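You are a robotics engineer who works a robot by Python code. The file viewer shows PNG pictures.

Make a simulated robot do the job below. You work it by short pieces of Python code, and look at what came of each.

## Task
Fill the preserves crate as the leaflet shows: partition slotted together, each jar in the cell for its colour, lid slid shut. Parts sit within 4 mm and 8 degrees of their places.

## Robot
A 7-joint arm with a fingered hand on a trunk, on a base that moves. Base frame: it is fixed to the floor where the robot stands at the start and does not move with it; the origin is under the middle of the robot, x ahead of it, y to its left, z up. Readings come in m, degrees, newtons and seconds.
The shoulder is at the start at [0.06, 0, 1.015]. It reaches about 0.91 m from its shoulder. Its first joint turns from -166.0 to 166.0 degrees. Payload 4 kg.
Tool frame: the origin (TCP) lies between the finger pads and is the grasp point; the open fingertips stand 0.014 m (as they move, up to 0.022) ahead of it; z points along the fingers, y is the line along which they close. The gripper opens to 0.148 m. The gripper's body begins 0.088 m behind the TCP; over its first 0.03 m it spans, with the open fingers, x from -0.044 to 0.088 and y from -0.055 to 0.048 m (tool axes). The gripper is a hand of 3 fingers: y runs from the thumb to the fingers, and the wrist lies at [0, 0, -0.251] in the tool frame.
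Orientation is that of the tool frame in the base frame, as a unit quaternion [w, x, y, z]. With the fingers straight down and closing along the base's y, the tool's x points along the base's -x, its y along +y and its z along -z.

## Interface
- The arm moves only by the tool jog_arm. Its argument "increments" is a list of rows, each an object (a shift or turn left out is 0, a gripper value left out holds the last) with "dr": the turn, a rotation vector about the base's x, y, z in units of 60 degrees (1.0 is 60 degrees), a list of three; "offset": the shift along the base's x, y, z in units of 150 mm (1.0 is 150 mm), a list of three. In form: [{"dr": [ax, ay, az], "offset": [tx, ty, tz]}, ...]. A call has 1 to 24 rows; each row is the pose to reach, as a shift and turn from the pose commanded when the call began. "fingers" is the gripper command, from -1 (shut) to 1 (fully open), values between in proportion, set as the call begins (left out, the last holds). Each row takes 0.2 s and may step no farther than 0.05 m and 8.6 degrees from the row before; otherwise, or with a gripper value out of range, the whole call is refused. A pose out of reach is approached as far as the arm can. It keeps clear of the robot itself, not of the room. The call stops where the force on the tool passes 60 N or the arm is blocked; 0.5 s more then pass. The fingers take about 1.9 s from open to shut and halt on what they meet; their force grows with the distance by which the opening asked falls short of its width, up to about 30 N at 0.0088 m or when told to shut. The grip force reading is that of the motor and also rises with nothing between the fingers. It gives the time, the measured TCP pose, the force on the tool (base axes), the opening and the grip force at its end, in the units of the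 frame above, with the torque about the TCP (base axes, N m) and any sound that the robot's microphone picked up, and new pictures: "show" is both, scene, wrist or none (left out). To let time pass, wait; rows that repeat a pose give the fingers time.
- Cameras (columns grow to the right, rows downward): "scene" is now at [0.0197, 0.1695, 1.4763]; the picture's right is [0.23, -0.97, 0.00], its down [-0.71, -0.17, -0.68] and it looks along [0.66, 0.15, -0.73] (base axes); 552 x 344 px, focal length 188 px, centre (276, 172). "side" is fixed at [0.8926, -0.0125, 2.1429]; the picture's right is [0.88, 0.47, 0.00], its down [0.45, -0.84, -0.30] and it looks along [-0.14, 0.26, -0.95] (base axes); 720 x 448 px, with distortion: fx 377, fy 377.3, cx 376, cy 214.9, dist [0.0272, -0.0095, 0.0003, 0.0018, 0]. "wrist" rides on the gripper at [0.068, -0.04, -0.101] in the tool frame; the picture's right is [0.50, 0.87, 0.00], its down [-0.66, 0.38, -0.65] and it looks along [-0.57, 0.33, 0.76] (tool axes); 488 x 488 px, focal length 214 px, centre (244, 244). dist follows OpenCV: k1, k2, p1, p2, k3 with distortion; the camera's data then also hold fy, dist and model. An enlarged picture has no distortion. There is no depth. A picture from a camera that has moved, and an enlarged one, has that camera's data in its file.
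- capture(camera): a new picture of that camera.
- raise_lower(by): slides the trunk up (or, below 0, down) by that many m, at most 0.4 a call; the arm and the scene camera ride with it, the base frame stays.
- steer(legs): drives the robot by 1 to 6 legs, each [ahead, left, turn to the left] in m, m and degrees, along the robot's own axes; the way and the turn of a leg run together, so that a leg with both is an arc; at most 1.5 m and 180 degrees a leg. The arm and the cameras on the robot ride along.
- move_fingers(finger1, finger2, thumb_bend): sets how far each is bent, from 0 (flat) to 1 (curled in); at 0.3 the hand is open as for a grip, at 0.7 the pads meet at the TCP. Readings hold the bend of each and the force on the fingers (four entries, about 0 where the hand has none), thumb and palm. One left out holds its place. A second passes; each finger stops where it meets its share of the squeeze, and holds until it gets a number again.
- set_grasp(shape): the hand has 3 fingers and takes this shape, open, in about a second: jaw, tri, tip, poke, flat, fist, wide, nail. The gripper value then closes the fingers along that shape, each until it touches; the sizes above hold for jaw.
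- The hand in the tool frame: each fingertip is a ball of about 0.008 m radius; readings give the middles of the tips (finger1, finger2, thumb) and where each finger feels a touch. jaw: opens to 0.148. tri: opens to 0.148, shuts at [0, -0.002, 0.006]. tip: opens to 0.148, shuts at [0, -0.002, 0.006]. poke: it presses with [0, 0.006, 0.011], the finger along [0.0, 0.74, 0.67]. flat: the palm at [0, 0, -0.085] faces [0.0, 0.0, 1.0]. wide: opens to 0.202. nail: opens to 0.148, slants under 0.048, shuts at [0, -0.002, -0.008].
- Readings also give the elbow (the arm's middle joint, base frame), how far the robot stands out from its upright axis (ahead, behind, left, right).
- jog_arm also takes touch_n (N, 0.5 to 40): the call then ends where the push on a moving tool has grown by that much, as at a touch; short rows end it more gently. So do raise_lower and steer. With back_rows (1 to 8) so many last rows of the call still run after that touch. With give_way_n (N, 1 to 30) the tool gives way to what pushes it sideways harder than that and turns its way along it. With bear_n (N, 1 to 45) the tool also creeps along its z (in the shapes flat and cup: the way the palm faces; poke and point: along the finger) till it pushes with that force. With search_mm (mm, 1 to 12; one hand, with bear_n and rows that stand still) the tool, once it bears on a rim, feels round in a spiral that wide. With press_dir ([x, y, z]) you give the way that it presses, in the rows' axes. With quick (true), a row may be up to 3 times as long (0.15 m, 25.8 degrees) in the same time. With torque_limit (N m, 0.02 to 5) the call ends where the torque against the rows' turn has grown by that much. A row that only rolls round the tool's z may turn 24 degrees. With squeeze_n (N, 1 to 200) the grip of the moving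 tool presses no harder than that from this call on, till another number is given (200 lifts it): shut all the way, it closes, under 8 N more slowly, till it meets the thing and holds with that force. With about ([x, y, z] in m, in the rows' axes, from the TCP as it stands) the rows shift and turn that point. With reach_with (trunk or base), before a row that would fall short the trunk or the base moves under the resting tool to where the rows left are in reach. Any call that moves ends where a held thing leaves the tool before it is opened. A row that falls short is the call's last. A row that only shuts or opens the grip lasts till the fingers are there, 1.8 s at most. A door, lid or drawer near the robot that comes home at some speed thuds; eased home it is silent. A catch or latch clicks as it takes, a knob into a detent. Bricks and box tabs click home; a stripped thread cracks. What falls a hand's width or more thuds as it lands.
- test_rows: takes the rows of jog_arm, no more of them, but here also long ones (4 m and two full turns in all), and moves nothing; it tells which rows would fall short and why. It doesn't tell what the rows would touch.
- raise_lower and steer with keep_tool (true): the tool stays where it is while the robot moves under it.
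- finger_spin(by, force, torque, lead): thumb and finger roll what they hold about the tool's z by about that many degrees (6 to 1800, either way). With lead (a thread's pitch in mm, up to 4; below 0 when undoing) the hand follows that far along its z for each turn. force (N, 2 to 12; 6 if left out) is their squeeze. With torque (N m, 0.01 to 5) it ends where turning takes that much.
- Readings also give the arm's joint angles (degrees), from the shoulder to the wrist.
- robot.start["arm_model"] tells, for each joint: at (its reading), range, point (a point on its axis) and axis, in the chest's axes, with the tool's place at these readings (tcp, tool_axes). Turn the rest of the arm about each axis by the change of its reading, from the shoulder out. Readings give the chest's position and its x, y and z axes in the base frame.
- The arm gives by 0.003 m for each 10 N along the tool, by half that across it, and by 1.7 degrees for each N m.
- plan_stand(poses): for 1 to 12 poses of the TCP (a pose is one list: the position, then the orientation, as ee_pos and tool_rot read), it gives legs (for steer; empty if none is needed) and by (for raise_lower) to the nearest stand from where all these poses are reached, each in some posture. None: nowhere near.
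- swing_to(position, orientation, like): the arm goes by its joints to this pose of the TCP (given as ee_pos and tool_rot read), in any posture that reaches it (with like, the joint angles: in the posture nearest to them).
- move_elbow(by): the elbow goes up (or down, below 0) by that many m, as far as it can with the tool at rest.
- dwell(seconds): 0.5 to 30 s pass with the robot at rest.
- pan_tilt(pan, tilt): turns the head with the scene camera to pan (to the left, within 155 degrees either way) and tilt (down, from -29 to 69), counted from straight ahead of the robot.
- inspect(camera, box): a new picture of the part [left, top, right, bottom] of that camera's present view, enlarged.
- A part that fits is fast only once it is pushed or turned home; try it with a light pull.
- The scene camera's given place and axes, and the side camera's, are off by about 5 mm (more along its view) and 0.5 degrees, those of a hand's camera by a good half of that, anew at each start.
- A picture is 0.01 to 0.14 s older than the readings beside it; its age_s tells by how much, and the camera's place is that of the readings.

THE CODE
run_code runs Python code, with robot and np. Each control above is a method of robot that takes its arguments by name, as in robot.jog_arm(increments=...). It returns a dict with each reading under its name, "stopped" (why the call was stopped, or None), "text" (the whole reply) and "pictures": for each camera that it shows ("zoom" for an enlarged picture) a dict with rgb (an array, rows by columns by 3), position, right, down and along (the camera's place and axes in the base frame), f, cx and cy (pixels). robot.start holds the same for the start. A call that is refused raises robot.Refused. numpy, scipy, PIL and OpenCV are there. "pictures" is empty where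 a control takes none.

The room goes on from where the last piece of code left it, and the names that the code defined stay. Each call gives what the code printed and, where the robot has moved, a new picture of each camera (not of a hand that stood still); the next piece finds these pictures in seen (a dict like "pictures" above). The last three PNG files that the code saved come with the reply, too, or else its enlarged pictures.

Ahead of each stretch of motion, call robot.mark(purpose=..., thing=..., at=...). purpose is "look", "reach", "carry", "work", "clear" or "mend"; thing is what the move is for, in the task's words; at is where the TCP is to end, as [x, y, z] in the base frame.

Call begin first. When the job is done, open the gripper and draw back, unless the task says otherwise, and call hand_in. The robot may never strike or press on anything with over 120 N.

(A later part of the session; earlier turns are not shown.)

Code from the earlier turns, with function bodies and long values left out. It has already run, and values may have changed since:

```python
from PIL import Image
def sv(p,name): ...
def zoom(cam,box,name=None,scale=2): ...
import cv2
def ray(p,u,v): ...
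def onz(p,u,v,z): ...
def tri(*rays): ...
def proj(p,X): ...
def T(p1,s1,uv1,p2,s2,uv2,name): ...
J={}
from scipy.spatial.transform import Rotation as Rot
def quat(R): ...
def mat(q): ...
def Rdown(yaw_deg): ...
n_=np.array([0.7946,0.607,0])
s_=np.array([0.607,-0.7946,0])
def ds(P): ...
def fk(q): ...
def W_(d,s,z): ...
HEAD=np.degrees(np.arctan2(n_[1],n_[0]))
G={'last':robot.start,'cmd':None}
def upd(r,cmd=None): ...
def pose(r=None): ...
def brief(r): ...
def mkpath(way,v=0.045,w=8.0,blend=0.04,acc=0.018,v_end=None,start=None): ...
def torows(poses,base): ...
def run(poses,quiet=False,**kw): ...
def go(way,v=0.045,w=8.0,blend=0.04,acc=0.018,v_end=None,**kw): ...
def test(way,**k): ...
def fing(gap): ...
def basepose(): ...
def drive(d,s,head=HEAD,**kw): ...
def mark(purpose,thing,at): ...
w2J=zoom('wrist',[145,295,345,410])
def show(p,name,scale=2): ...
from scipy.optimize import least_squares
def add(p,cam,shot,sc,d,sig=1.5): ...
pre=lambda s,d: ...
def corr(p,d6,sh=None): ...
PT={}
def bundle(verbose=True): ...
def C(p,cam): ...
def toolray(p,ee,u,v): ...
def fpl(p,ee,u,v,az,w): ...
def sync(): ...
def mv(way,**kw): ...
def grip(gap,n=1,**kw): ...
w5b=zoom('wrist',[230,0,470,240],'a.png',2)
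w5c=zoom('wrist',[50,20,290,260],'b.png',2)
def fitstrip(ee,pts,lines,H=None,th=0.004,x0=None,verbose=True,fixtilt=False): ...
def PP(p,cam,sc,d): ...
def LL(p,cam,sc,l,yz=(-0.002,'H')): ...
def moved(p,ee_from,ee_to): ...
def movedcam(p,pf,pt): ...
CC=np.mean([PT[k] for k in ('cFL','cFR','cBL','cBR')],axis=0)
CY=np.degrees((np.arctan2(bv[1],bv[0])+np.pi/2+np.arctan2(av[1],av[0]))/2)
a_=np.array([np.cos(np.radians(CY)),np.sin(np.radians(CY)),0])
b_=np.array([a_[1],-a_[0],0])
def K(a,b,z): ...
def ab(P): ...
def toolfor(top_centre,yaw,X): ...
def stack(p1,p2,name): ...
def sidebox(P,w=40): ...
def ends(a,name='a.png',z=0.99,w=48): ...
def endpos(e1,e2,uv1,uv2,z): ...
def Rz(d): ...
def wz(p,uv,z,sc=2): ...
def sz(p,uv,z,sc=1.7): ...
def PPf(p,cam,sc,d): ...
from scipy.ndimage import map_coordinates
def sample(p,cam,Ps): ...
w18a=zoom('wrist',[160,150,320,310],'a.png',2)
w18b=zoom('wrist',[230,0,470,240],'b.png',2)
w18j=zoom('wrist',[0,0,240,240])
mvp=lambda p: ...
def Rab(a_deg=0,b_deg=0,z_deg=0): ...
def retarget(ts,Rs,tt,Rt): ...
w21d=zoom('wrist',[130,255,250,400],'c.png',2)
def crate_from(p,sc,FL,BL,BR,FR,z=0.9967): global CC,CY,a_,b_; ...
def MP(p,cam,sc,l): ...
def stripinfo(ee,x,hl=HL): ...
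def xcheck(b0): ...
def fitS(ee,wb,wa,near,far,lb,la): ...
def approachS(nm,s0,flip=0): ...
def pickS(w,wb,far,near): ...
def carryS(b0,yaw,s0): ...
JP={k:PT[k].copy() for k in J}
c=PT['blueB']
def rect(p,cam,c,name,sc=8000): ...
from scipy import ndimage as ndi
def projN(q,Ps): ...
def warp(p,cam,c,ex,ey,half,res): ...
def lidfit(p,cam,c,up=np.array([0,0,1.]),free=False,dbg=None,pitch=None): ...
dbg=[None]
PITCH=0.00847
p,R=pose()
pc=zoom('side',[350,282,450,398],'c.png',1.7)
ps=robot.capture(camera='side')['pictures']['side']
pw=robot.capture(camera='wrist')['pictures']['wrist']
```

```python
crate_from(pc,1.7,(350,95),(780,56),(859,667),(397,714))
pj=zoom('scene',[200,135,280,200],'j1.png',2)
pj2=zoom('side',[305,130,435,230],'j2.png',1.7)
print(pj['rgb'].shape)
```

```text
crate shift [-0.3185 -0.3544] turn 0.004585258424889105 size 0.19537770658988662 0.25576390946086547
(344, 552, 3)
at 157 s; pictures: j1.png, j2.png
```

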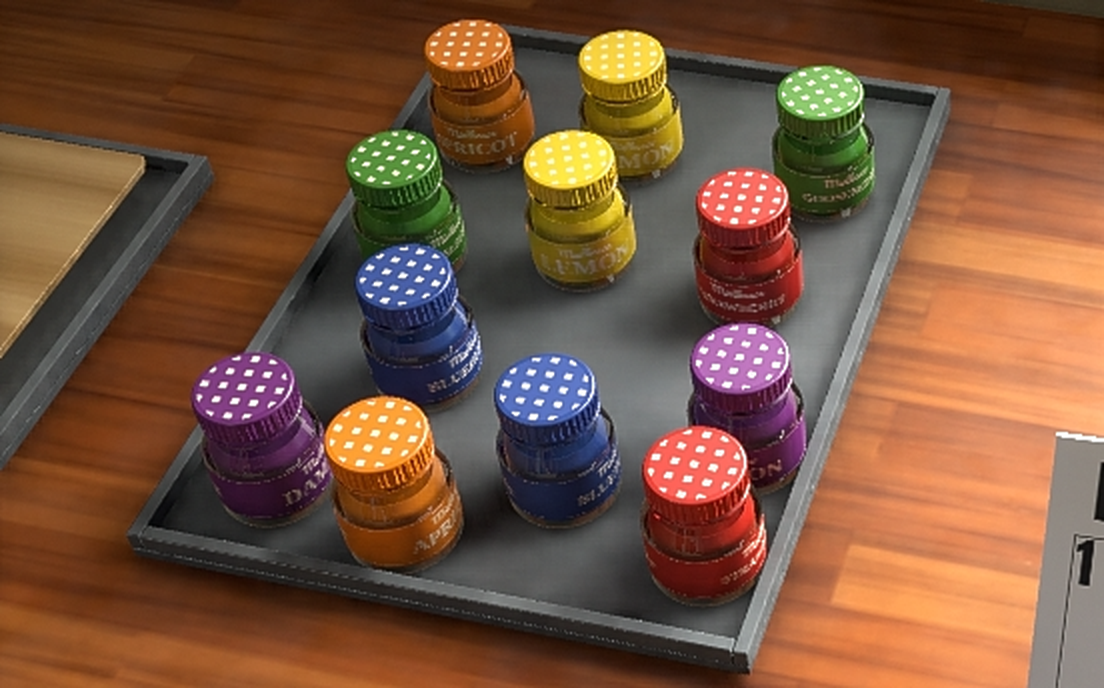

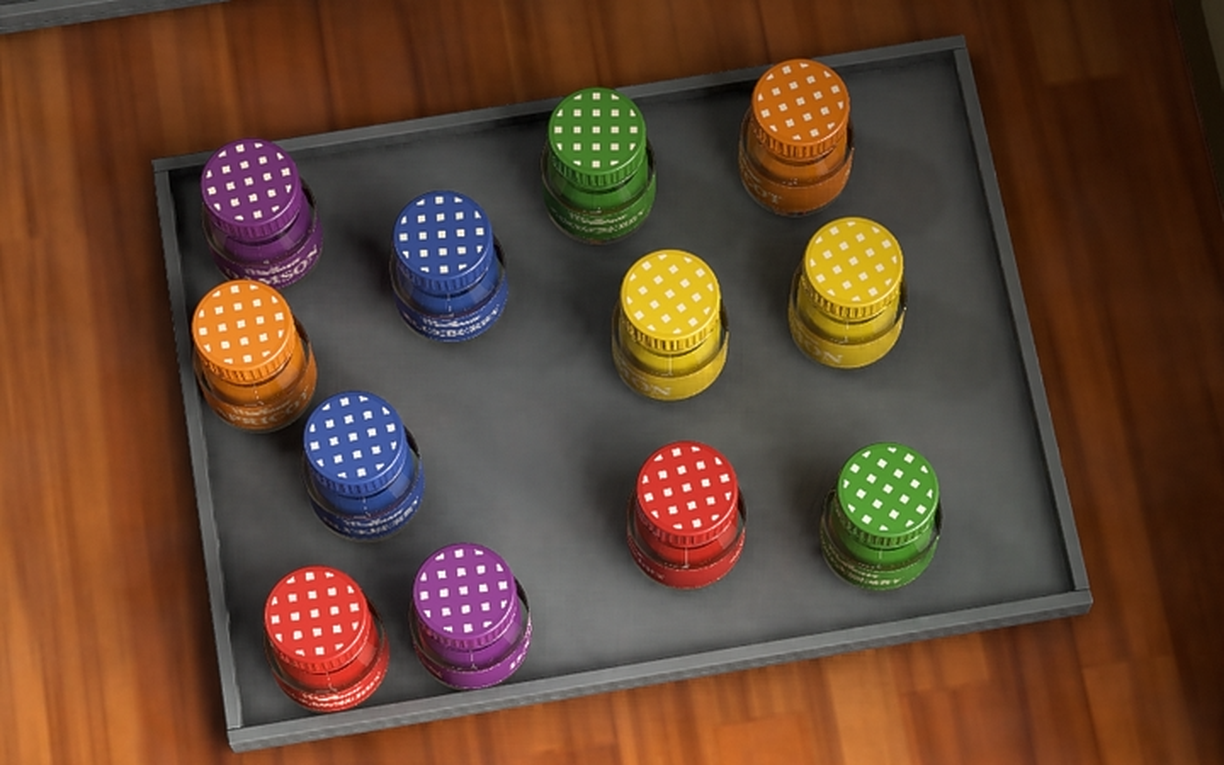

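```python
AZ=np.radians([30,150,-90]); EF=np.c_[np.cos(AZ),np.sin(AZ),np.zeros(3)]
JH=0.0665; ZF=0.9144; ZS=ZF+JH; RG=0.029
def fingerpts(i,r):
    k=(r-0.029)/0.004
    ch=np.array([[r,0.006,0.0083],[0.040+0.003*k,-0.016-0.0007*k,0.0105],[0.0545+0.0015*k,-0.0445-0.0005*k,0.0105],[0.042,-0.09,0.013]])
    S=np.vstack([np.linspace(ch[0],ch[1],13),np.linspace(ch[1],ch[2],6)[1:],np.linspace(ch[2],ch[3],4)[1:]])
    return S[:,:1]*EF[i]+S[:,1:2]*np.array([0,0,1.]),S[:,2]
def sdbox(P,lo,hi):
    lo,hi=np.array(lo),np.array(hi); q=np.abs(P-(lo+hi)/2)-(hi-lo)/2
    return np.linalg.norm(np.maximum(q,0),axis=-1)+np.minimum(q.max(-1),0)
def sdcyl(P,c,r,z0,z1):
    q=np.stack([np.linalg.norm(P[...,:2]-np.array(c)[:2],axis=-1)-r,np.abs(P[...,2]-(z0+z1)/2)-(z1-z0)/2],-1)
    return np.linalg.norm(np.maximum(q,0),axis=-1)+np.minimum(q.max(-1),0)
def sdjar(P,c,top): return np.minimum(sdcyl(P,c,0.022,top-JH,top),sdcyl(P,c,0.026,top-JH,top-0.019))
ZFW=0.984
def sdcrate(P,filled):
    # P in crate coords (a,b,z)
    D=[sdbox(P,(0.0882,-.128,.9),(0.0977,.128,.9967)),sdbox(P,(-.0977,-.128,.9),(-.0882,.128,ZFW)),
       sdbox(P,(-.0977,.1177,.9),(.0977,.1278,.9967)),sdbox(P,(-.0977,-.1278,.9),(.0977,-.1177,.9967)),P[...,2]-0.956]
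    for c in filled: D.append(sdjar(P,c,ZS))
    return np.min(D,axis=0)
def Rlean(yaw,lean,ldir):
    """tool yaw, wrist leaning by lean deg toward world direction ldir"""
    l=np.radians(ldir); ax=np.array([-np.sin(l),np.cos(l),0])
    return Rot.from_rotvec(np.radians(lean)*ax).as_matrix()@Rdown(yaw)
def gripgeo(R,dtop=0.0035,dmid=0.007):
    """TCP offset from lid-top centre, tip radii and depths"""
    E=EF@R.T; r=RG/np.linalg.norm(E[:,:2],axis=1); h=r*E[:,2]
    dc=max(dtop+h.max(),dmid+ (h.max()+h.min())/2)
    return np.array([0,0,-dc])-R[:,2]*0.006,r,dc-h
def handpts(p,R,rs):
    A=[fingerpts(i,rs[i]) for i in range(3)]
    return np.array([a[0]@R.T+p for a in A]),np.array([a[1] for a in A])
def toab(P): return np.stack([(P-CC)@a_,(P-CC)@b_,P[...,2]],-1)
def cellclear(cell,R,filled,up=0,op=(0,0,0),sh=(0,0)):
    off,r,dp=gripgeo(R); P,rad=handpts(K(cell[0]+sh[0],cell[1]+sh[1],ZS+up)+off,R,r+np.array(op))
    return (sdcrate(toab(P),filled)-rad).min(1)
AS=[0.06,0,-0.06]; BS=[-0.09,-0.03,0.03,0.09]
def search(cell,filled,up,op,leans=(0,4,8,11,13),n=4):
    out=[]
    for yaw in np.arange(CY-60,CY+60,5):
        for ln in leans:
            for ld in (np.arange(CY,CY+360,15) if ln else [0]):
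                R=Rlean(yaw,ln,ld); dp=gripgeo(R)[2]
                if dp.max()>0.0137: continue
                out.append((cellclear(cell,R,filled,up,(op,)*3).min()*1000,yaw-CY,ln,(ld-CY+180)%360-180))
    for ln in leans: print('   ',np.round(max(o for o in out if o[2]==ln),1))
back=[(0.06,b) for b in BS]; mid=[(0,b) for b in BS]; front=[(-0.06,b) for b in BS]
for nm,cell,fl in [('back inner',back[1],[back[0],back[2]]),('mid left',mid[0],back),('mid 2 (3 empty)',mid[1],back+[mid[0],mid[3]]),('mid 3 last',mid[2],back+[mid[0],mid[1],mid[3]]),('front inner',front[1],back+mid+[front[0],front[2]]),('front inner first',front[1],back+mid)]:
    print(nm); search(cell,fl,0,0.003)
```

```text
back inner
    [ -3.4   0.    0.  -33.1]
    [  -1.7    0.     4.  -180. ]
    [   0.4    0.     8.  -180. ]
    [   1.7    0.    11.  -180. ]
    [   2.4    0.    13.  -180. ]
mid left
    [ -3.9 -30.    0.  -33.1]
    [ -2.1 -30.    4.  -90. ]
    [ -0.1 -30.    8.  -90. ]
    [  1.2 -30.   11.  -90. ]
    [  2. -30.  13. -90.]
mid 2 (3 empty)
    [  9.6 -15.    0.  -33.1]
    [  8. -15.   4. 105.]
    [  6.3 -15.    8.  105. ]
    [   4.4    0.    11.  -120. ]
    [   2.8    0.    13.  -120. ]
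mid 3 last
    [  2.8   0.    0.  -33.1]
    [   3.    0.    4. -180.]
    [   3.2    0.     8.  -180. ]
    [   3.1    0.    11.  -180. ]
    [ 2.7  0.  13.   0. ]
front inner
    [ -5.3  50.    0.  -33.1]
    [  -4.7   55.     4.  -165. ]
    [  -3.8  -60.     8.  -165. ]
    [  -3.9  -55.    11.  -120. ]
    [ -5.1 -60.   13.  120. ]
front inner first
    [ -5.3  50.    0.  -33.1]
    [  -4.7   55.     4.  -165. ]
    [  -3.8  -60.     8.  -165. ]
    [  -3.9  -55.    11.  -120. ]
    [ -5.1 -60.   13.  120. ]
at 157 s; pictures: none, as the robot has not moved
```

```python
from scipy.optimize import minimize, differential_evolution
def best(cell,filled,up,ops,dtop=0.0035,maxd=0.0137,shmax=0.001):
    def f(x):
        ln=np.hypot(x[1],x[2]); R=Rlean(CY+x[0],ln,CY+np.degrees(np.arctan2(x[2],x[1]))); dp=gripgeo(R)[2]
        c=cellclear(cell,R,filled,up,ops,(x[3]/1000,x[4]/1000)).min()
        return -c*1000+max(0,dp.max()-maxd)*5000
    s=differential_evolution(f,[(-180,180),(-14,14),(-14,14),(-shmax*1e3,shmax*1e3),(-shmax*1e3,shmax*1e3)],seed=1,maxiter=40,popsize=12,tol=1e-3,polish=False)
    x=s.x; return np.round([-s.fun,x[0],np.hypot(x[1],x[2]),np.degrees(np.arctan2(x[2],x[1])),x[3],x[4]],1)
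import time; t0=time.time()
for nm,cell,fl in [('front inner',front[1],back+mid+[front[0],front[2]]),('front corner',front[0],back+mid),('back corner',back[0],[])]:
    for ops in [(0.003,0.003,0),(0.0,0.0,0.003),(0.002,0.002,0.002)]:
        for up in ((0,0.004,0.008) if nm=='front inner' else (0.008,0.012,0.016,0.020)):
            print(nm,ops,up,best(cell,fl,up,ops))
print(time.time()-t0)
```

```text
front inner (0.003, 0.003, 0) 0 [ -1.4 176.9   9.1 116.9  -0.5   0.9]
front inner (0.003, 0.003, 0) 0.004 [  0.3 176.9   9.1 117.3  -0.3   0.8]
front inner (0.003, 0.003, 0) 0.008 [   2.  -176.9    9.1 -117.    -0.1   -0.9]
front inner (0.0, 0.0, 0.003) 0 [  -1.2  -57.9    9.2 -117.9   -0.7    1. ]
front inner (0.0, 0.0, 0.003) 0.004 [   0.6   64.4    8.7 -115.3   -0.7   -1. ]
front inner (0.0, 0.0, 0.003) 0.008 [  2.4 -64.3   8.5 115.   -0.6   1. ]
front inner (0.002, 0.002, 0.002) 0 [  -2.3  -56.4   10.2 -122.6   -1.    -1. ]
front inner (0.002, 0.002, 0.002) 0.004 [  -0.6   64.3   10.7 -116.5   -1.    -0.7]
front inner (0.002, 0.002, 0.002) 0.008 [   1.1 -175.7    9.2 -115.6   -1.    -0.9]
front corner (0.003, 0.003, 0) 0.008 [ -1.1 -41.3  11.5 -76.9   1.    1. ]
front corner (0.003, 0.003, 0) 0.012 [  0.4 -40.2  13.  -97.9   1.    1. ]
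front corner (0.003, 0.003, 0) 0.016 [  2.7 -36.4  12.2 -87.    1.    1. ]
front corner (0.003, 0.003, 0) 0.02 [  5.5 -31.6  13.1 -91.3   0.4   1. ]
front corner (0.0, 0.0, 0.003) 0.008 [ -1.1  79.3  11.7 -59.    1.    1. ]
front corner (0.0, 0.0, 0.003) 0.012 [  0.4  79.9  12.3 -93.5   1.    0.9]
front corner (0.0, 0.0, 0.003) 0.016 [   2.7 -156.2   11.3  -72.8    1.     1. ]
front corner (0.0, 0.0, 0.003) 0.02 [  5.7  89.1  11.8 -86.6   1.    1. ]
front corner (0.002, 0.002, 0.002) 0.008 [  -2.2   78.1   12.7 -101.6    1.     1. ]
front corner (0.002, 0.002, 0.002) 0.012 [ -0.6  79.8  12.5 -93.5   0.9   1. ]
front corner (0.002, 0.002, 0.002) 0.016 [  2.2 -34.4  13.  -35.9   1.    1. ]
front corner (0.002, 0.002, 0.002) 0.02 [  5.2 -30.   13.2 -89.7  -0.1   1. ]
back corner (0.003, 0.003, 0) 0.008 [  -2.9 -135.8   13.1 -136.9   -1.     1. ]
back corner (0.003, 0.003, 0) 0.012 [  -1.9 -135.8   13.2 -136.5   -1.     1. ]
back corner (0.003, 0.003, 0) 0.016 [  -0.9 -135.6   13.  -135.4   -1.     1. ]
back corner (0.003, 0.003, 0) 0.02 [   0.  -135.6   12.7 -134.3   -1.     1. ]
back corner (0.0, 0.0, 0.003) 0.008 [  -2.9  104.2   12.9 -137.4   -1.     1. ]
back corner (0.0, 0.0, 0.003) 0.012 [  -2.   104.4   13.3 -135.8   -1.     1. ]
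back corner (0.0, 0.0, 0.003) 0.016 [  -1.   -15.7   12.8 -137.8   -1.     1. ]
back corner (0.0, 0.0, 0.003) 0.02 [   0.   104.2   11.7 -138.8   -1.     1. ]
back corner (0.002, 0.002, 0.002) 0.008 [  -3.9  -15.7   13.2 -135.9   -1.     1. ]
back corner (0.002, 0.002, 0.002) 0.012 [  -3.1  -15.5   13.2 -134.9   -0.9    1. ]
back corner (0.002, 0.002, 0.002) 0.016 [  -2.1 -135.6   13.1 -135.4   -1.     1. ]
back corner (0.002, 0.002, 0.002) 0.02 [  -1.2  -15.7   12.1 -135.6   -1.     1. ]
55.23290801048279
at 157 s; pictures: none, as the robot has not moved
```

```python
def jarpose(cell,up,u0=(0,0),u1=(0,0)):
    """bottom offset u0, offset at partition top u1 -> lid centre, tilt matrix"""
    B=K(cell[0]+u0[0],cell[1]+u0[1],ZF+up); Tp=K(cell[0]+u1[0],cell[1]+u1[1],0.956); ax=(Tp-B)/np.linalg.norm(Tp-B)
    v=np.cross([0,0,1.],ax); D=Rot.from_rotvec(v/(np.linalg.norm(v)+1e-12)*np.arccos(ax[2])).as_matrix()
    return B+ax*JH,D
def cellclear2(cell,R,filled,up,op,u0,u1):
    off,r,dp=gripgeo(R); L,D=jarpose(cell,up,u0,u1); P,rad=handpts(L+D@off,D@R,r+np.array(op))
    return (sdcrate(toab(P),filled)-rad).min(1)
for m in (0.001,0.0014,0.002):
  for up in (0.002,0.005,0.008,0.012):
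    R=Rlean(CY-15,13,CY-135); c=cellclear2(back[0],R,[back[1]],up,(0,0.003,0.003),(m,-m),(-m,m)); D=jarpose(back[0],up,(m,-m),(-m,m))[1]
    R=Rlean(CY+80,12.5,CY-90); c2=cellclear2(front[0],R,back+mid,up,(0,0,0.003),(-m,-m),(m,m))
    print(m,up,np.round(c*1000,1),'tilt %.1f'%np.degrees(np.arccos(D[2,2])),'| front',np.round(c2*1000,1))
print(robot.start['arm_model'])
```

```text
0.001 0.002 [ -2.1 -10.9   3.5] tilt 4.1 | front [-1.9 -2.7  2.6]
0.001 0.005 [-1.2 -9.6  6.4] tilt 4.4 | front [-0.4 -1.4  5.5]
0.001 0.008 [-0.2 -8.2  9.3] tilt 4.8 | front [ 1.  -0.2  8.3]
0.001 0.012 [ 1.2 -6.7 13.1] tilt 5.5 | front [ 3.7  1.5 12.1]
0.0014 0.002 [ -0.8 -11.7   3. ] tilt 5.7 | front [-0.7 -4.   2. ]
0.0014 0.005 [  0.3 -10.4   5.8] tilt 6.2 | front [ 0.8 -2.8  4.8]
0.0014 0.008 [ 1.3 -9.2  8.6] tilt 6.7 | front [ 2.3 -1.6  7.6]
0.0014 0.012 [ 2.8 -8.2 12.2] tilt 7.6 | front [ 5.3 -0.1 11.2]
0.002 0.002 [  1.2 -12.9   2. ] tilt 8.1 | front [ 1.  -5.9  1. ]
0.002 0.005 [  2.3 -11.7   4.8] tilt 8.8 | front [ 2.6 -4.8  3.7]
0.002 0.008 [  3.5 -10.8   7.5] tilt 9.6 | front [ 4.3 -3.8  6.3]
0.002 0.012 [ 5.2 -9.9 10.9] tilt 10.8 | front [ 7.5 -2.4  9.7]
{'at': [-15.77, -2.47, -63.26, 92.87, -2.2, 88.26, -137.4], 'range': [[-164.0, 164.0], [-84.0, 118.0], [-147.0, 147.0], [2.0, 147.0], [-164.0, 164.0], [-115.0, 115.0], [-172.0, 172.0]], 'point': [[0.06, 0.0, -0.1617], [0.06, 0.0, 0.0002], [0.0558, -0.0012, 0.1011], [0.0707, -0.0309, 0.3372], [0.1405, -0.1088, 0.3705], [0.2893, -0.2706, 0.3637], [0.2893, -0.2705, 0.2937]], 'axis': [[0.0, 0.0, -1.0], [-0.2718, 0.9623, 0.0], [-0.0414, -0.0117, 0.9991], [0.7363, 0.6756, 0.0384], [0.6766, -0.7357, -0.0307], [0.736, 0.6769, 0.0001], [-0.0002, 0.0002, -1.0]], 'slides': [False, False, False, False, False, False, False], 'tcp': [0.2892, -0.2705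, 0.113], 'tool_axes': [[-1.0, -0.0001, 0.0002], [-0.0001, 1.0, 0.0002], [-0.0002, 0.0002, -1.0]]}
at 157 s; pictures: none, as the robot has not moved
```

```python
sync(); bs=ds(list(G['last']['robot x, y, heading'][:2])+[0]); print(bs)
for bd in (0.095,0.10,0.105):
  for nm in ('greenB','yellowB'):
    L=JP[nm]; l=ds(L); R=Rlean(HEAD-60,13,HEAD+180); off,r,dp=gripgeo(R)
    Le=W_(l[0]+bs[0]-bd,bs[1],l[2])
    ps=[(Le+off-0.03*R[:,2],R),(Le+off+[0,0,0.012],R),(Le+off,R),(Le+off+[0,0,0.03]-0.004*n_,R),(Le+off+[0,0,0.075]-0.016*n_,R)]
    r_=robot.test_rows(increments=torows(ps,G['cmd'])); print(bd,nm,r_['text'][:400])
print(r,dp,off)
```

```text
[0.0947 0.542  0.    ]
0.095 greenB every row is in reach
fingertips at the last pose, as now bent (base frame): [[1.02, 0.094, 1.046], [1.011, 0.072, 1.041], [0.996, 0.092, 1.041]]
0.095 yellowB would fall short: row 2 (row 2: the arm is stretched; short by 0.01 m and 0.0 degrees; another posture of the arm reaches the last pose; with reach_with the robot looks for a place from which the rows are in reach)
fingertips at the last pose, as now bent (base frame): [[1.024, 0.097, 1.046], [1.015, 0.076, 1.042], [1.0, 0.095, 1.042]]
0.1 greenB every row is in reach
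fingertips at the last pose, as now bent (base frame): [[1.016, 0.091, 1.046], [1.007, 0.069, 1.041], [0.992, 0.089, 1.041]]
0.1 yellowB every row is in reach
fingertips at the last pose, as now bent (base frame): [[1.02, 0.094, 1.046], [1.011, 0.073, 1.042], [0.996, 0.092, 1.042]]
0.105 greenB every row is in reach
fingertips at the last pose, as now bent (base frame): [[1.012, 0.088, 1.046], [1.003, 0.066, 1.041], [0.988, 0.085, 1.041]]
0.105 yellowB every row is in reach
fingertips at the last pose, as now bent (base frame): [[1.016, 0.091, 1.046], [1.007, 0.069, 1.042], [0.992, 0.089, 1.042]]
[0.0298 0.0292 0.0292] [0.0035 0.0135 0.0135] [-0.0011 -0.0008 -0.0043]
at 157 s; pictures: scene, wrist, side
```

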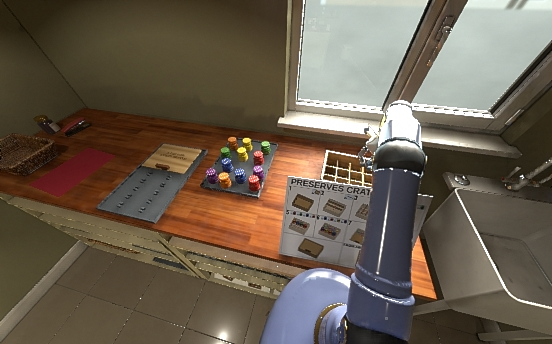

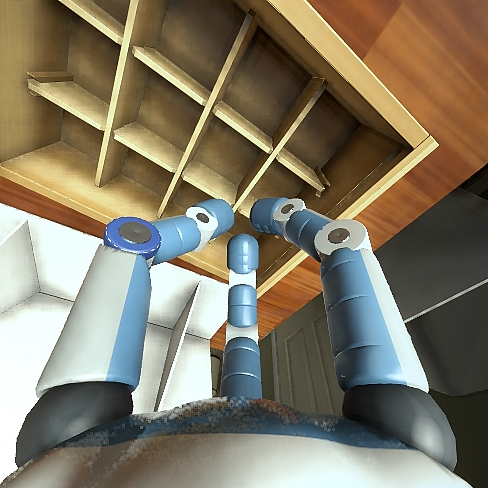

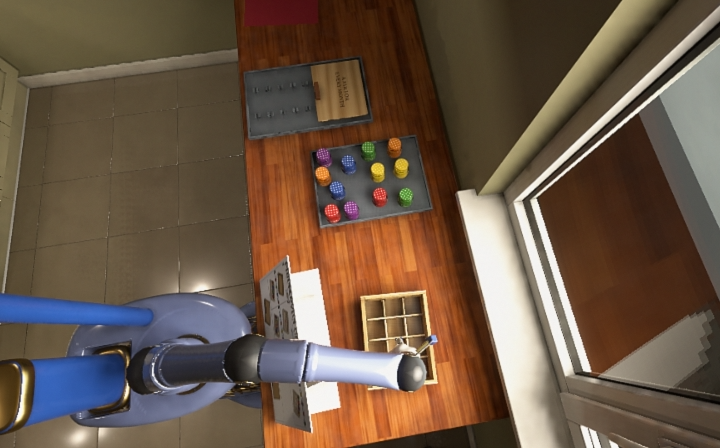

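```python
FILLED=[]
def occl(X,cam,held=None,rs=None):
    """is the sight line from X to cam blocked by walls, jars or fingers"""
    t=np.linspace(0.02,0.97,70)[None,:,None]; S=X[:,None]+(cam-X)[:,None]*t; A=toab(S)
    D=[sdbox(A,(0.0882,-.128,.9),(0.0977,.128,.9967)),sdbox(A,(-.0977,-.128,.9),(-.0882,.128,0.986)),
       sdbox(A,(-.0977,.1177,.9),(.0977,.1278,.9967)),sdbox(A,(-.0977,-.1278,.9),(.0977,-.1177,.9967))]
    for c in FILLED: D.append(sdjar(A,c,ZS))
    if held is not None: D.append(sdjar(S,held,held[2])-0.001)
    p,R=pose(); rs=[np.hypot(*f[:2]) for f in G['last']['fingertips']]; P,rad=handpts(p,R,rs); P=P.reshape(-1,3); rad=rad.ravel()
    D.append((np.linalg.norm(S[:,:,None]-P,axis=-1)-rad-0.002).min(-1))
    return np.min(D,axis=0).min(1)<0.002
def cratefit(p,held=None,near=None,name='cf.png',verbose=True):
    q=C(p,'wrist'); cam=np.array(q['position']); ca=ab(cam); img=np.asarray(p['rgb']).astype(float); g=img[...,:2].mean(2); H,W=g.shape
    segs=[(0,a0,b0) for a0 in (-.03,.03) for b0 in BS]+[(1,b0,a0) for b0 in (-.06,0,.06) for a0 in AS]
    t=np.arange(-0.006,0.00601,0.0001); obs=[]
    for ax,u0,v0 in segs:
        sg=np.sign(u0-ca[ax]); e=u0+sg*0.002; vs=v0+np.linspace(-0.022,0.022,23)
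        if abs(u0-ca[ax])<0.004: continue
        mk=lambda u,v:(K(u,v,0.956) if ax==0 else K(v,u,0.956))
        X=np.array([mk(e,v) for v in vs]); dirv=(a_ if ax==0 else b_)*sg
        uv=projN(q,X); ok=~occl(X,cam,held)&~occl(X+dirv*0.004,cam,held)&(uv[:,0]>8)&(uv[:,0]<W-8)&(uv[:,1]>8)&(uv[:,1]<H*0.8)&((X-cam)@np.array(q['along'])>0.02)
        if ok.sum()<6: continue
        S=(X[ok][:,None]+dirv*t[None,:,None]).reshape(-1,3); uv=projN(q,S)
        pr=map_coordinates(g,[uv[:,1]-0.5*PXO,uv[:,0]-0.5*PXO],order=1,mode='nearest').reshape(ok.sum(),-1).mean(0)
        d=-ndi.gaussian_filter1d(pr,3,order=1); m=np.abs(t)<0.0048; k=np.argmax(np.where(m,d,-9)); 
        if d[k]<1.2: continue
        obs.append((ax,e,vs[ok].mean(),sg*t[k],d[k],ok.sum()))
    O=np.array(obs); c0=np.array(near if near is not None else ca[:2],float)
    def res(x):
        pred=np.where(O[:,0]==0,x[0]+x[2]*(O[:,2]-c0[1])+x[3]*(O[:,1]-ca[0]),x[1]-x[2]*(O[:,2]-c0[0])+x[3]*(O[:,1]-ca[1]))
        dist=np.where(O[:,0]==0,np.hypot(O[:,1]-c0[0],O[:,2]-c0[1]),np.hypot(O[:,2]-c0[0],O[:,1]-c0[1]))
        w=np.sqrt(O[:,5]/23)/(1+(dist/0.08)**2)
        return np.r_[(O[:,3]-pred)*1000*w,x[2]/0.01*0.3,x[3]/0.01*0.3],(O[:,3]-pred)*1000
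    s=least_squares(lambda x:res(x)[0],[0,0,0,0],x_scale=[1e-3,1e-3,1e-2,1e-2],loss='soft_l1',f_scale=0.3); x=s.x
    if verbose:
        for o,e in zip(O,res(x)[1]): print('    ','ab'[int(o[0])],'%.3f at %.3f off %.1f str %.1f n%d res %.1f'%(o[1],o[2],o[3]*1000,o[4],o[5],e))
    dz=x[3]*(cam[2]-0.956); sh=x[:2]+x[3]*(c0-ca[:2])
    print('  crate seen at the cell: shift mm',np.round(sh*1000,1),'turn %.2f'%np.degrees(x[2]),'dz %.1f'%(dz*1000),'n',len(O))
    if name:
        v=cv2.resize(np.asarray(p['rgb']).astype(np.uint8),None,fx=2,fy=2,interpolation=cv2.INTER_CUBIC)
        def ln(A,B,col):
            S=np.linspace(A,B,30); S=S[(S-cam)@np.array(q['along'])>0.02]
            for u in projN(q,S)*2+(1-PXO)*0.5-0.5*PXO: 
                if abs(u).max()<3000: cv2.circle(v,(int(round(u[0])),int(round(u[1]))),1,col,-1)
        for ax,u0,v0 in segs:
            for sg in (-1,1):
                e=u0+sg*0.002+sh[ax]
                ln(*( (K(e,v0-.028,.956),K(e,v0+.028,.956)) if ax==0 else (K(v0-.028,e,.956),K(v0+.028,e,.956))),(255,0,0))
        G['v']=v; G['q']=q
        Image.fromarray(v).save(name)
    return sh,dz
PXO=0
cratefit(pw,near=(0,0.06))
```

```text
     a -0.032 at -0.090 off -0.6 str 14.9 n23 res 0.2
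     a -0.032 at -0.030 off -0.8 str 14.9 n23 res 0.0
     a -0.032 at 0.017 off -1.0 str 15.2 n10 res -0.1
     a 0.028 at -0.080 off -0.2 str 21.2 n13 res 0.2
     a 0.028 at -0.030 off -0.3 str 20.5 n23 res 0.1
     a 0.028 at 0.030 off -0.5 str 19.4 n23 res 0.0
     a 0.028 at 0.090 off -0.6 str 16.4 n23 res -0.0
     b -0.062 at 0.043 off -1.1 str 16.8 n6 res -0.3
     b -0.062 at 0.000 off -0.9 str 15.0 n23 res -0.0
     b -0.062 at -0.060 off -0.5 str 11.4 n23 res 0.4
     b -0.002 at 0.060 off -0.7 str 12.7 n23 res -0.3
     b -0.002 at 0.000 off -0.6 str 15.0 n23 res -0.1
     b -0.002 at -0.050 off -0.5 str 14.9 n13 res 0.0
     b 0.062 at 0.060 off 0.1 str 11.3 n23 res 0.1
     b 0.062 at 0.005 off 0.0 str 13.5 n18 res 0.1
  crate seen at the cell: shift mm [-0.7 -0.1] turn -0.06 dz 1.2 n 15
at 157 s; pictures: cf.png
```

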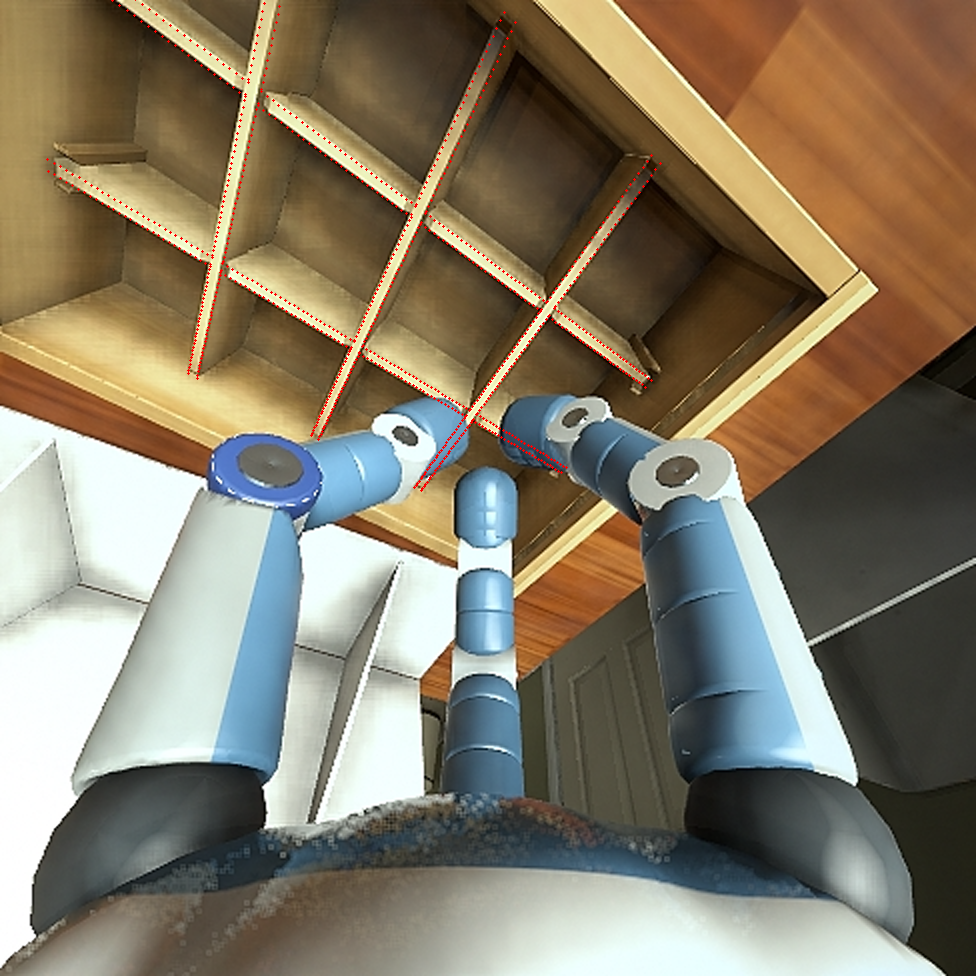

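```python
PXO=1
def hoverJ(nm,R,via=(),gap=0.060,h=0.032):
    off,r,dp=gripgeo(R); pg=JP[nm]+off; ph=pg-h*R[:,2]
    mv(list(via)+[(ph,R)],v=0.04,w=8,acc=0.014,blend=0.05,fingers=fing(gap))
    return lookJ(nm,R)
def lookJ(nm,R):
    p=robot.capture(camera='wrist')['pictures']['wrist']; dbg=[]
    f=lidfit(p,'wrist',JP[nm],dbg=dbg); f2=lidfit(p,'wrist',f['c'],free=True)
    print('lid flat: shift ds mm',np.round((ds(f['c'])-ds(JP[nm]))*1000,1),'n',f['n'],'rms %.2f'%f['rms'],'pitch %.5f'%f['pitch'])
    print('lid free: shift ds mm',np.round((ds(f2['c'])-ds(JP[nm]))*1000,1),'up ds',np.round(np.degrees([f2['up']@n_,f2['up']@s_]),2),'rms %.2f'%f2['rms'])
    print('tips',G['last']['fingertips'])
    show(p,'w.png',2); G['pw']=p
    return f,f2
nm='greenB'; Rp=Rlean(HEAD-60,13,HEAD+180)
mark('reach','green jar',JP[nm]+gripgeo(Rp)[0])
drive(0.101,0.165)
```

```text
t 159.3 stop None | p [0.7565 0.2629 1.0356] ds [0.7607 0.2503 1.0356] yaw -54.11 zax [-0.0287  0.0432 -0.9987] | F [0.0, 0.1, -0.3] T [-0.03, 0.01, 0.0] gap 0.0131 grip 0.0 
   q [1.4, 52.6, -18.7, 53.5, 18.1, 76.5, 74.1] elbow ds [0.4482 0.18   1.331 ] base [0.1795, -0.0665, 37.4] chestz 1.1536
   base ds [0.1023 0.1618 0.    ] chest ds [0.1    0.1608 1.1536]
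at 159 s; pictures: scene, wrist, side
```

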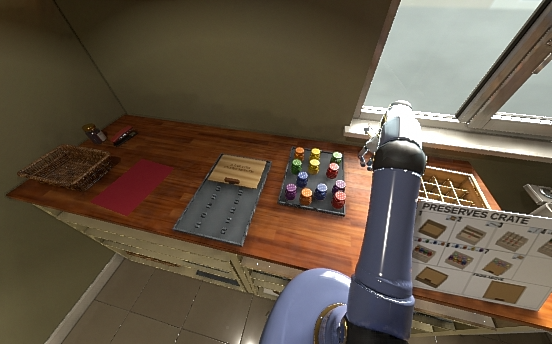

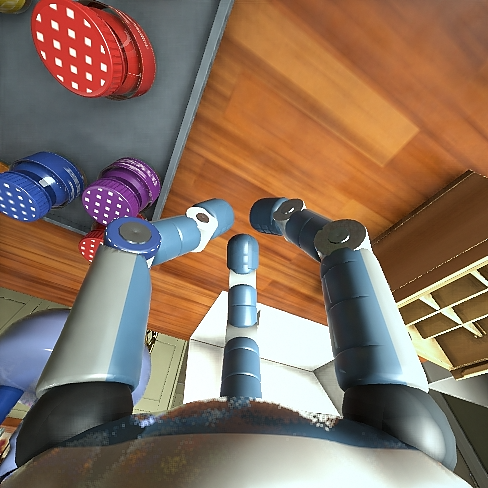

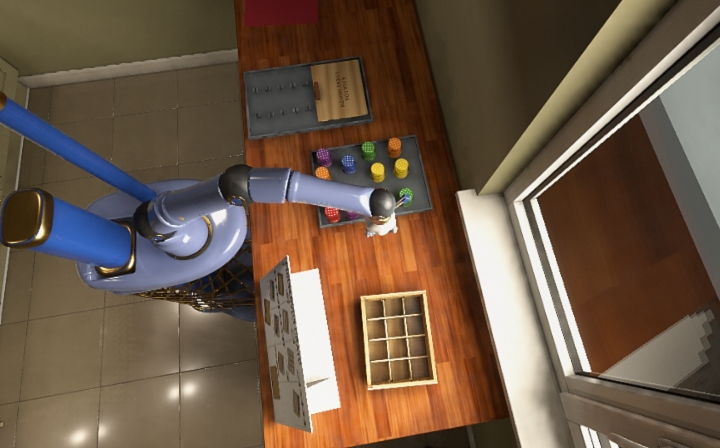

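```python
sync(); off,r,dp=gripgeo(Rp); pg=JP[nm]+off; ph=pg-0.032*Rp[:,2]
r_=robot.test_rows(increments=torows([(ph,Rp),(pg,Rp),(pg+[0,0,0.03]-0.004*n_,Rp),(pg+[0,0,0.09]-0.03*n_,Rp)],G['cmd'])); print(r_['text'][:300])
if 'every row' in r_['text']:
    f,f2=hoverJ(nm,Rp,via=[(ph-0.03*n_+0.02*s_+[0,0,0.015],Rp)])
```

```text
every row is in reach
fingertips at the last pose, as now bent (base frame): [[0.76, 0.409, 1.062], [0.752, 0.387, 1.057], [0.737, 0.406, 1.057]]
t 161.5 stop None | p [0.7636 0.4146 1.0055] ds [0.8584 0.1341 1.0055] yaw -23.15 zax [ 0.1812  0.133  -0.9744] | F [0.1, 0.0, 0.4] T [0.01, 0.02, 0.0] gap 0.0607 grip 0.1 
   q [-6.6, 64.6, -13.7, 35.4, 12.5, 67.8, 58.7] elbow ds [0.4771 0.1369 1.2669] base [0.1796, -0.0668, 37.4] chestz 1.1534
Traceback (most recent call last):
  File "code94", line 4, in <module>
    f,f2=hoverJ(nm,Rp,via=[(ph-0.03*n_+0.02*s_+[0,0,0.015],Rp)])
         ~~~~~~^^^^^^^^^^^^^^^^^^^^^^^^^^^^^^^^^^^^^^^^^^^^^^^^^
  File "code93", line 5, in hoverJ
    return lookJ(nm,R)
  File "code93", line 8, in lookJ
    f=lidfit(p,'wrist',JP[nm],dbg=dbg); f2=lidfit(p,'wrist',f['c'],free=True)
  File "code83", line 25, in lidfit
    cs=np.array(cs); assert len(cs)>=5,'too few dots %d'%len(cs)
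                            ^^^^^^^^^^
AssertionError: too few dots 0
at 161 s; pictures: scene, wrist, side
```

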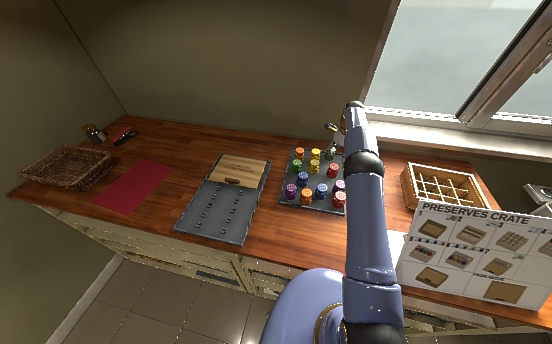

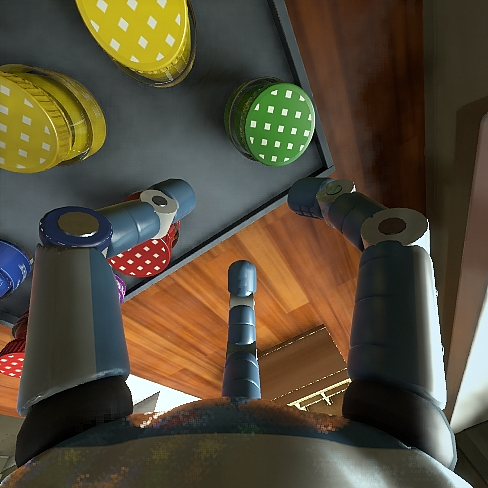

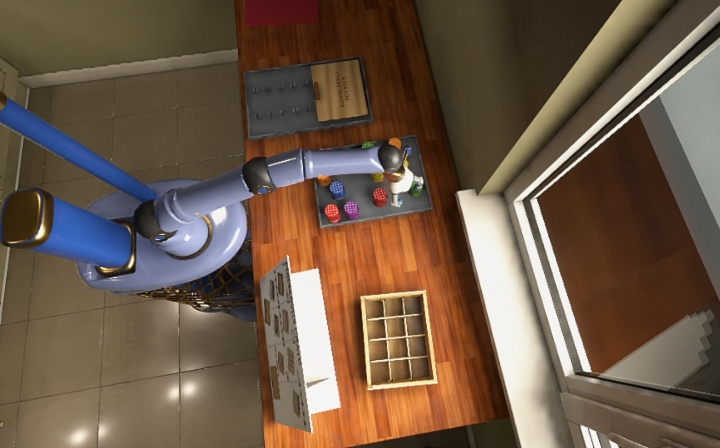

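```python
pj3=zoom('side',[345,130,455,225],'j2.png',1.7)
pj4=zoom('scene',[270,110,390,220],'j1.png',2)
p=robot.capture(camera='wrist')['pictures']['wrist']; show(p,'w.png',2)
q=C(p,'wrist')
for k,v in JP.items(): print(k,np.round(projN(q,v)),ds(v))
print(ds(onz(q,280,124,0.9775)), ds(q['position']), p['position'],p['along'],p.get('age_s'))
print(G['last']['text'])
```

```text
purpleA [-568.  188.] [ 0.6158 -0.0545  0.9773]
orangeA [-253.  295.] [0.6042 0.0132 0.9771]
blueA [-266.  157.] [ 0.6973 -0.0144  0.9778]
blueB [-65. 312.] [0.6454 0.0739 0.9772]
redA [ 28. 366.] [0.6185 0.1513 0.9771]
purpleB [ 79. 334.] [0.6828 0.1515 0.977 ]
greenA [-408. -143.] [ 0.773  -0.0542  0.9779]
orangeB [-216. -499.] [ 0.8661 -0.0529  0.978 ]
yellowA [  7. 125.] [0.7925 0.0302 0.9775]
yellowB [137.  -0.] [0.8749 0.0284 0.9783]
redB [141. 253.] [0.7845 0.1208 0.9774]
greenB [252. 206.] [0.8696 0.1361 0.978 ]
[0.9085 0.1015 0.9775] [0.8738 0.0658 1.1129] [0.7329 0.4797 1.1133] [ 0.2274 -0.5426 -0.8086] 0.106
time: 161.5
ee_pos: [0.7636, 0.4146, 1.0055]
tool_rot: [-0.005, 0.826, 0.552, 0.113]
force: [0.1, 0.0, 0.4]
wrist_torque: [0.01, 0.02, 0.0]
finger_gap: 0.0607
grip_force: 0.1
shape: jaw
bend: [0.54, 0.54, 0.53]
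finger forces: [0.0, 0.0, 0.0, 0.0, 0.1, 0.0]
fingertips: [[0.0334, 0.0192, 0.0057], [-0.0343, 0.0189, 0.006], [-0.0009, -0.0371, 0.0064]]
joint angles: [-6.6, 64.6, -13.7, 35.4, 12.5, 67.8, 58.7]
elbow: [0.4623, 0.1809, 1.2669]
joints allow a turn about the tool's z of: [120.0, -240.0]
trunk travel left (down, up): [-0.589, 0.001]
robot x, y, heading: [0.1796, -0.0668, 37.4]
stands out: [0.822, 0.333, 0.34, 0.306]
chest position: [0.1781, -0.0684, 1.1534]
chest axes: [[0.7938, 0.6082, -0.0001], [-0.6082, 0.7938, 0.0], [0.0, 0.0001, 1.0]]
head pan, tilt: [13.1, 47.2]
at 161 s; pictures: j2.png, j1.png, w.png
```

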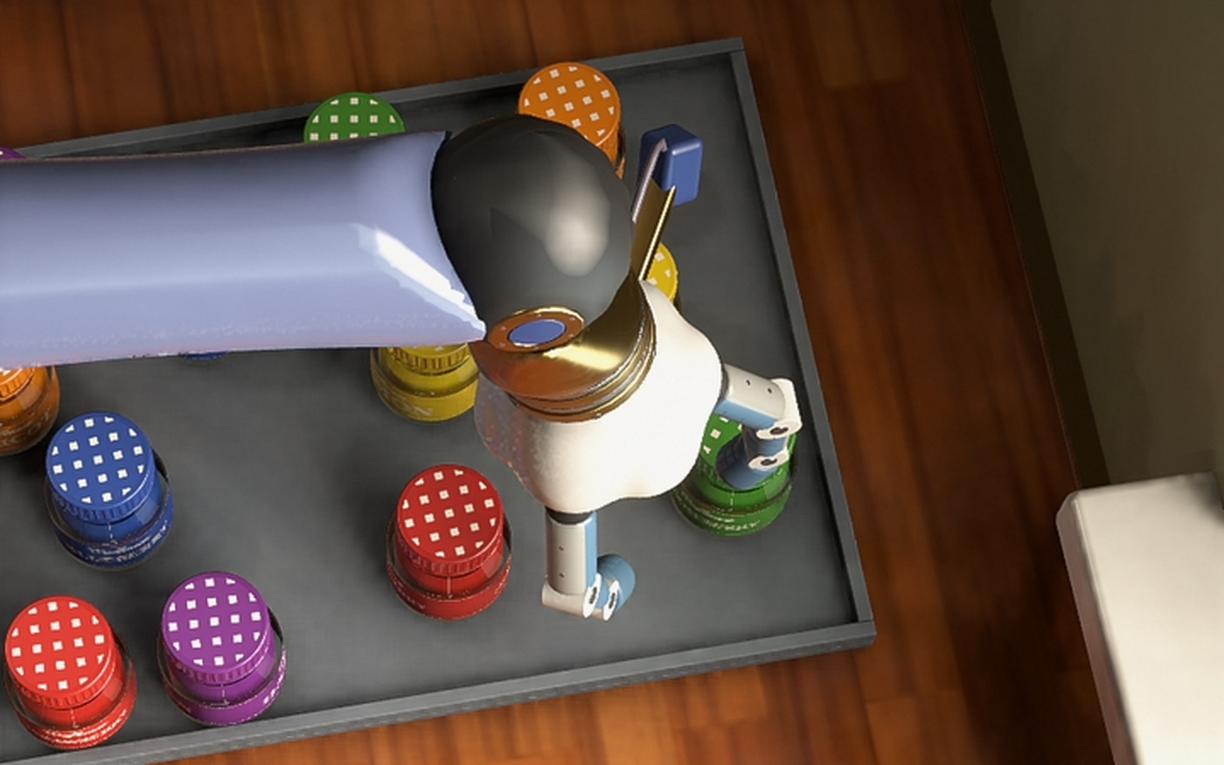

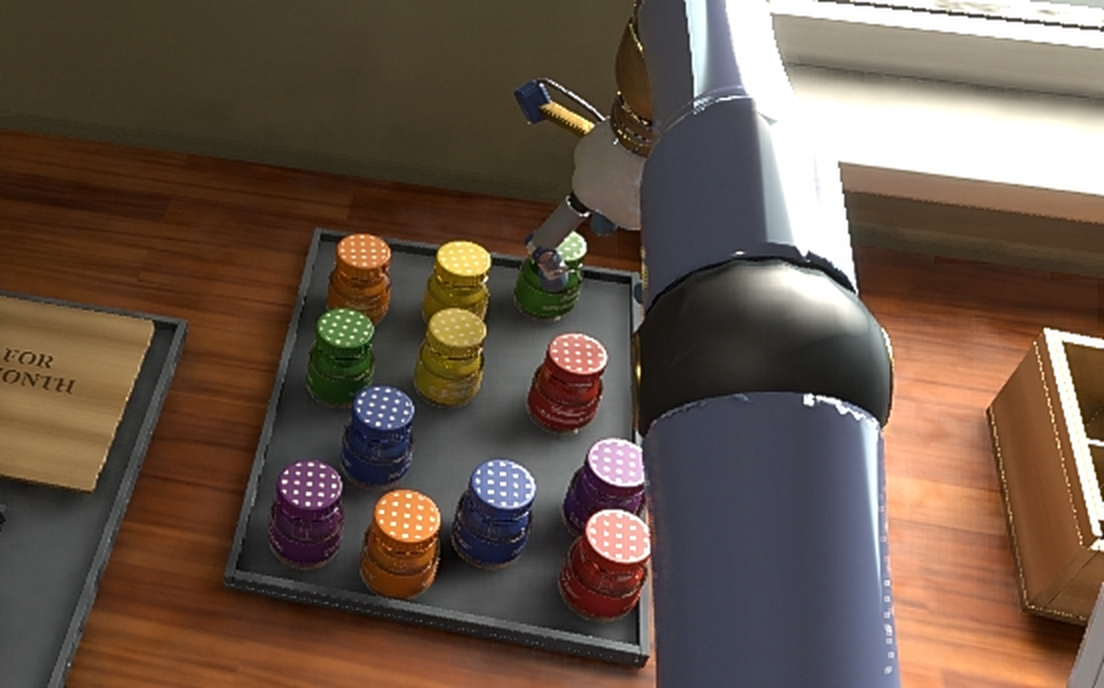

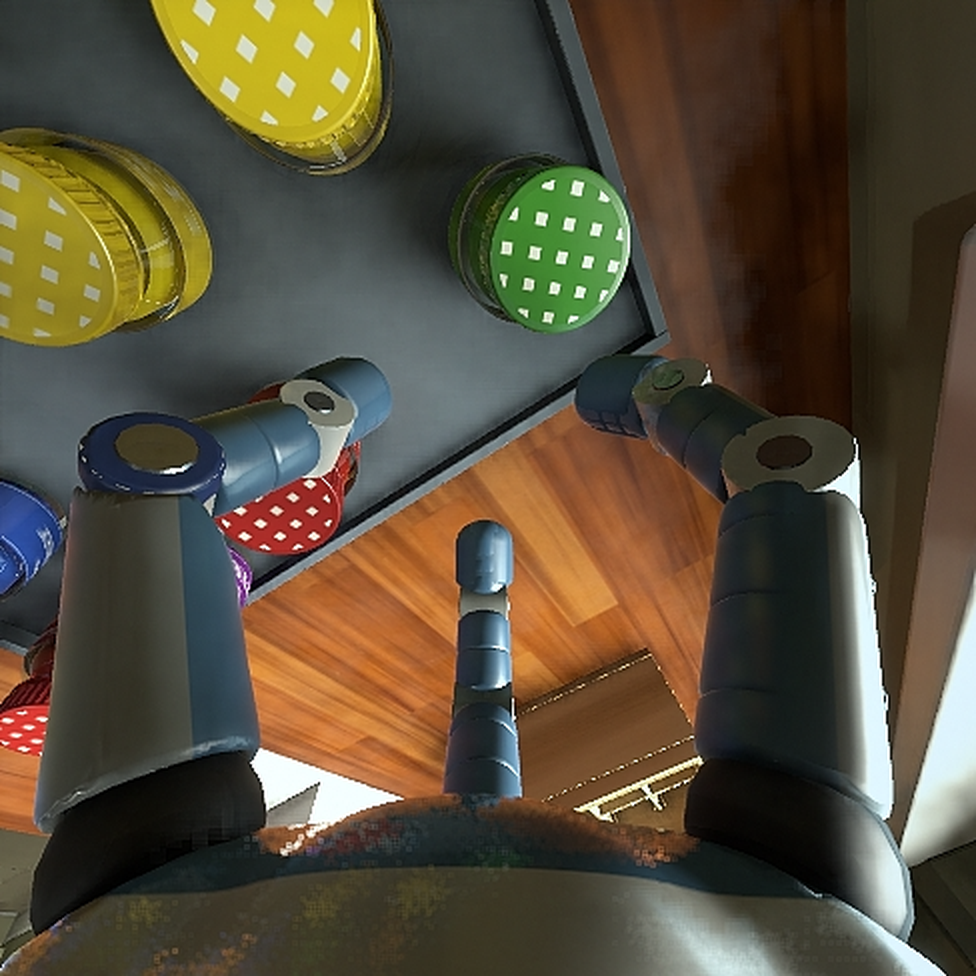

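```python
c0=onz(q,280,124,0.9775); f=lidfit(p,'wrist',c0); f2=lidfit(p,'wrist',f['c'],free=True)
print(ds(f['c']),f['n'],f['rms'],f['pitch'],'| free',ds(f2['c']),np.degrees([f2['up']@n_,f2['up']@s_]),f2['rms'])
JP['greenB']=f['c'].copy()
for k in JP:
    try:
        g=lidfit(pj3,'side',JP[k]); print(k,np.round((ds(g['c'])-ds(JP[k]))*1000,1),g['n'])
    except Exception as e: print(k,'-')
sh=np.array(G['last']['chest position'])+0.06*n_; az=np.degrees(np.arctan2(*(JP['greenB']-sh)[[1,0]])); print('azimuth',az)
sync()
for ln in (13,17,19,20,21,22,23):
    R=Rlean(az-60,ln,az+180); off,r,dp=gripgeo(R); pg=JP['greenB']+off
    r_=robot.test_rows(increments=torows([(pg-0.03*R[:,2],R),(pg,R)],G['cmd'])); print(ln,np.round(dp*1000,1),r_['text'].split('\n')[0][:330])
R=Rlean(az-60,13,az+180); pg=JP['greenB']+gripgeo(R)[0]
print(robot.plan_stand(poses=[list(map(float,pg))+list(map(float,quat(R)))])['text'])
pb=zoom('side',[130,160,290,330],'b.png',1.7); pb2=zoom('scene',[240,215,420,344],'b2.png',2)
```

```text
[0.908  0.1041 0.9775] 13 0.05506542365179186 0.00844664788002482 | free [0.9081 0.1042 0.977 ] [-0.5068  0.0664] 0.05070784810981034
purpleA -
orangeA -
blueA -
blueB [0.  0.9 0. ] 13
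redA [0.1 0.7 0. ] 13
purpleB [-0.3  0.9  0. ] 13
greenA [0.  0.8 0. ] 6
orangeB [0.1 0.5 0. ] 10
yellowA -
yellowB -
redB [-0.1  1.3  0. ] 13
greenB -
azimuth 41.84134001944088
13 [ 3.5 13.5 13.5] would fall short: row 1, 2 (row 1: the arm is stretched; short by 0.035 m and 3.0 degrees; no clear posture reaches the last pose from here; it does with the base 0.1 m ahead and 0.0 to the left; it does with the tool turned by [28.0, -10.0, 3.0] degrees about the base axes; with reach_with the robot looks for a place from which
17 [ 3.5 16.7 16.7] would fall short: row 1, 2 (row 1: the arm is stretched; short by 0.019 m and 2.0 degrees; no clear posture reaches the last pose from here; it does with the base 0.1 m ahead and 0.0 to the left; it does with the tool turned by [28.0, -10.0, 4.0] degrees about the base axes; with reach_with the robot looks for a place from which
19 [ 3.5 18.3 18.3] would fall short: row 2 (row 2: the arm is stretched; short by 0.021 m and 0.0 degrees; no clear posture reaches the last pose from here; it does with the base 0.1 m ahead and 0.0 to the left; it does with the tool turned by [7.0, -13.0, -1.0] degrees about the base axes; with reach_with the robot looks for a place from which th
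20 [ 3.5 19.1 19.1] every row is in reach
21 [ 3.5 19.9 19.9] every row is in reach
22 [ 3.5 20.7 20.7] every row is in reach
23 [ 3.5 21.6 21.6] every row is in reach
legs: None
by: None
at 161 s; pictures: scene, wrist, side, b.png, b2.png
```

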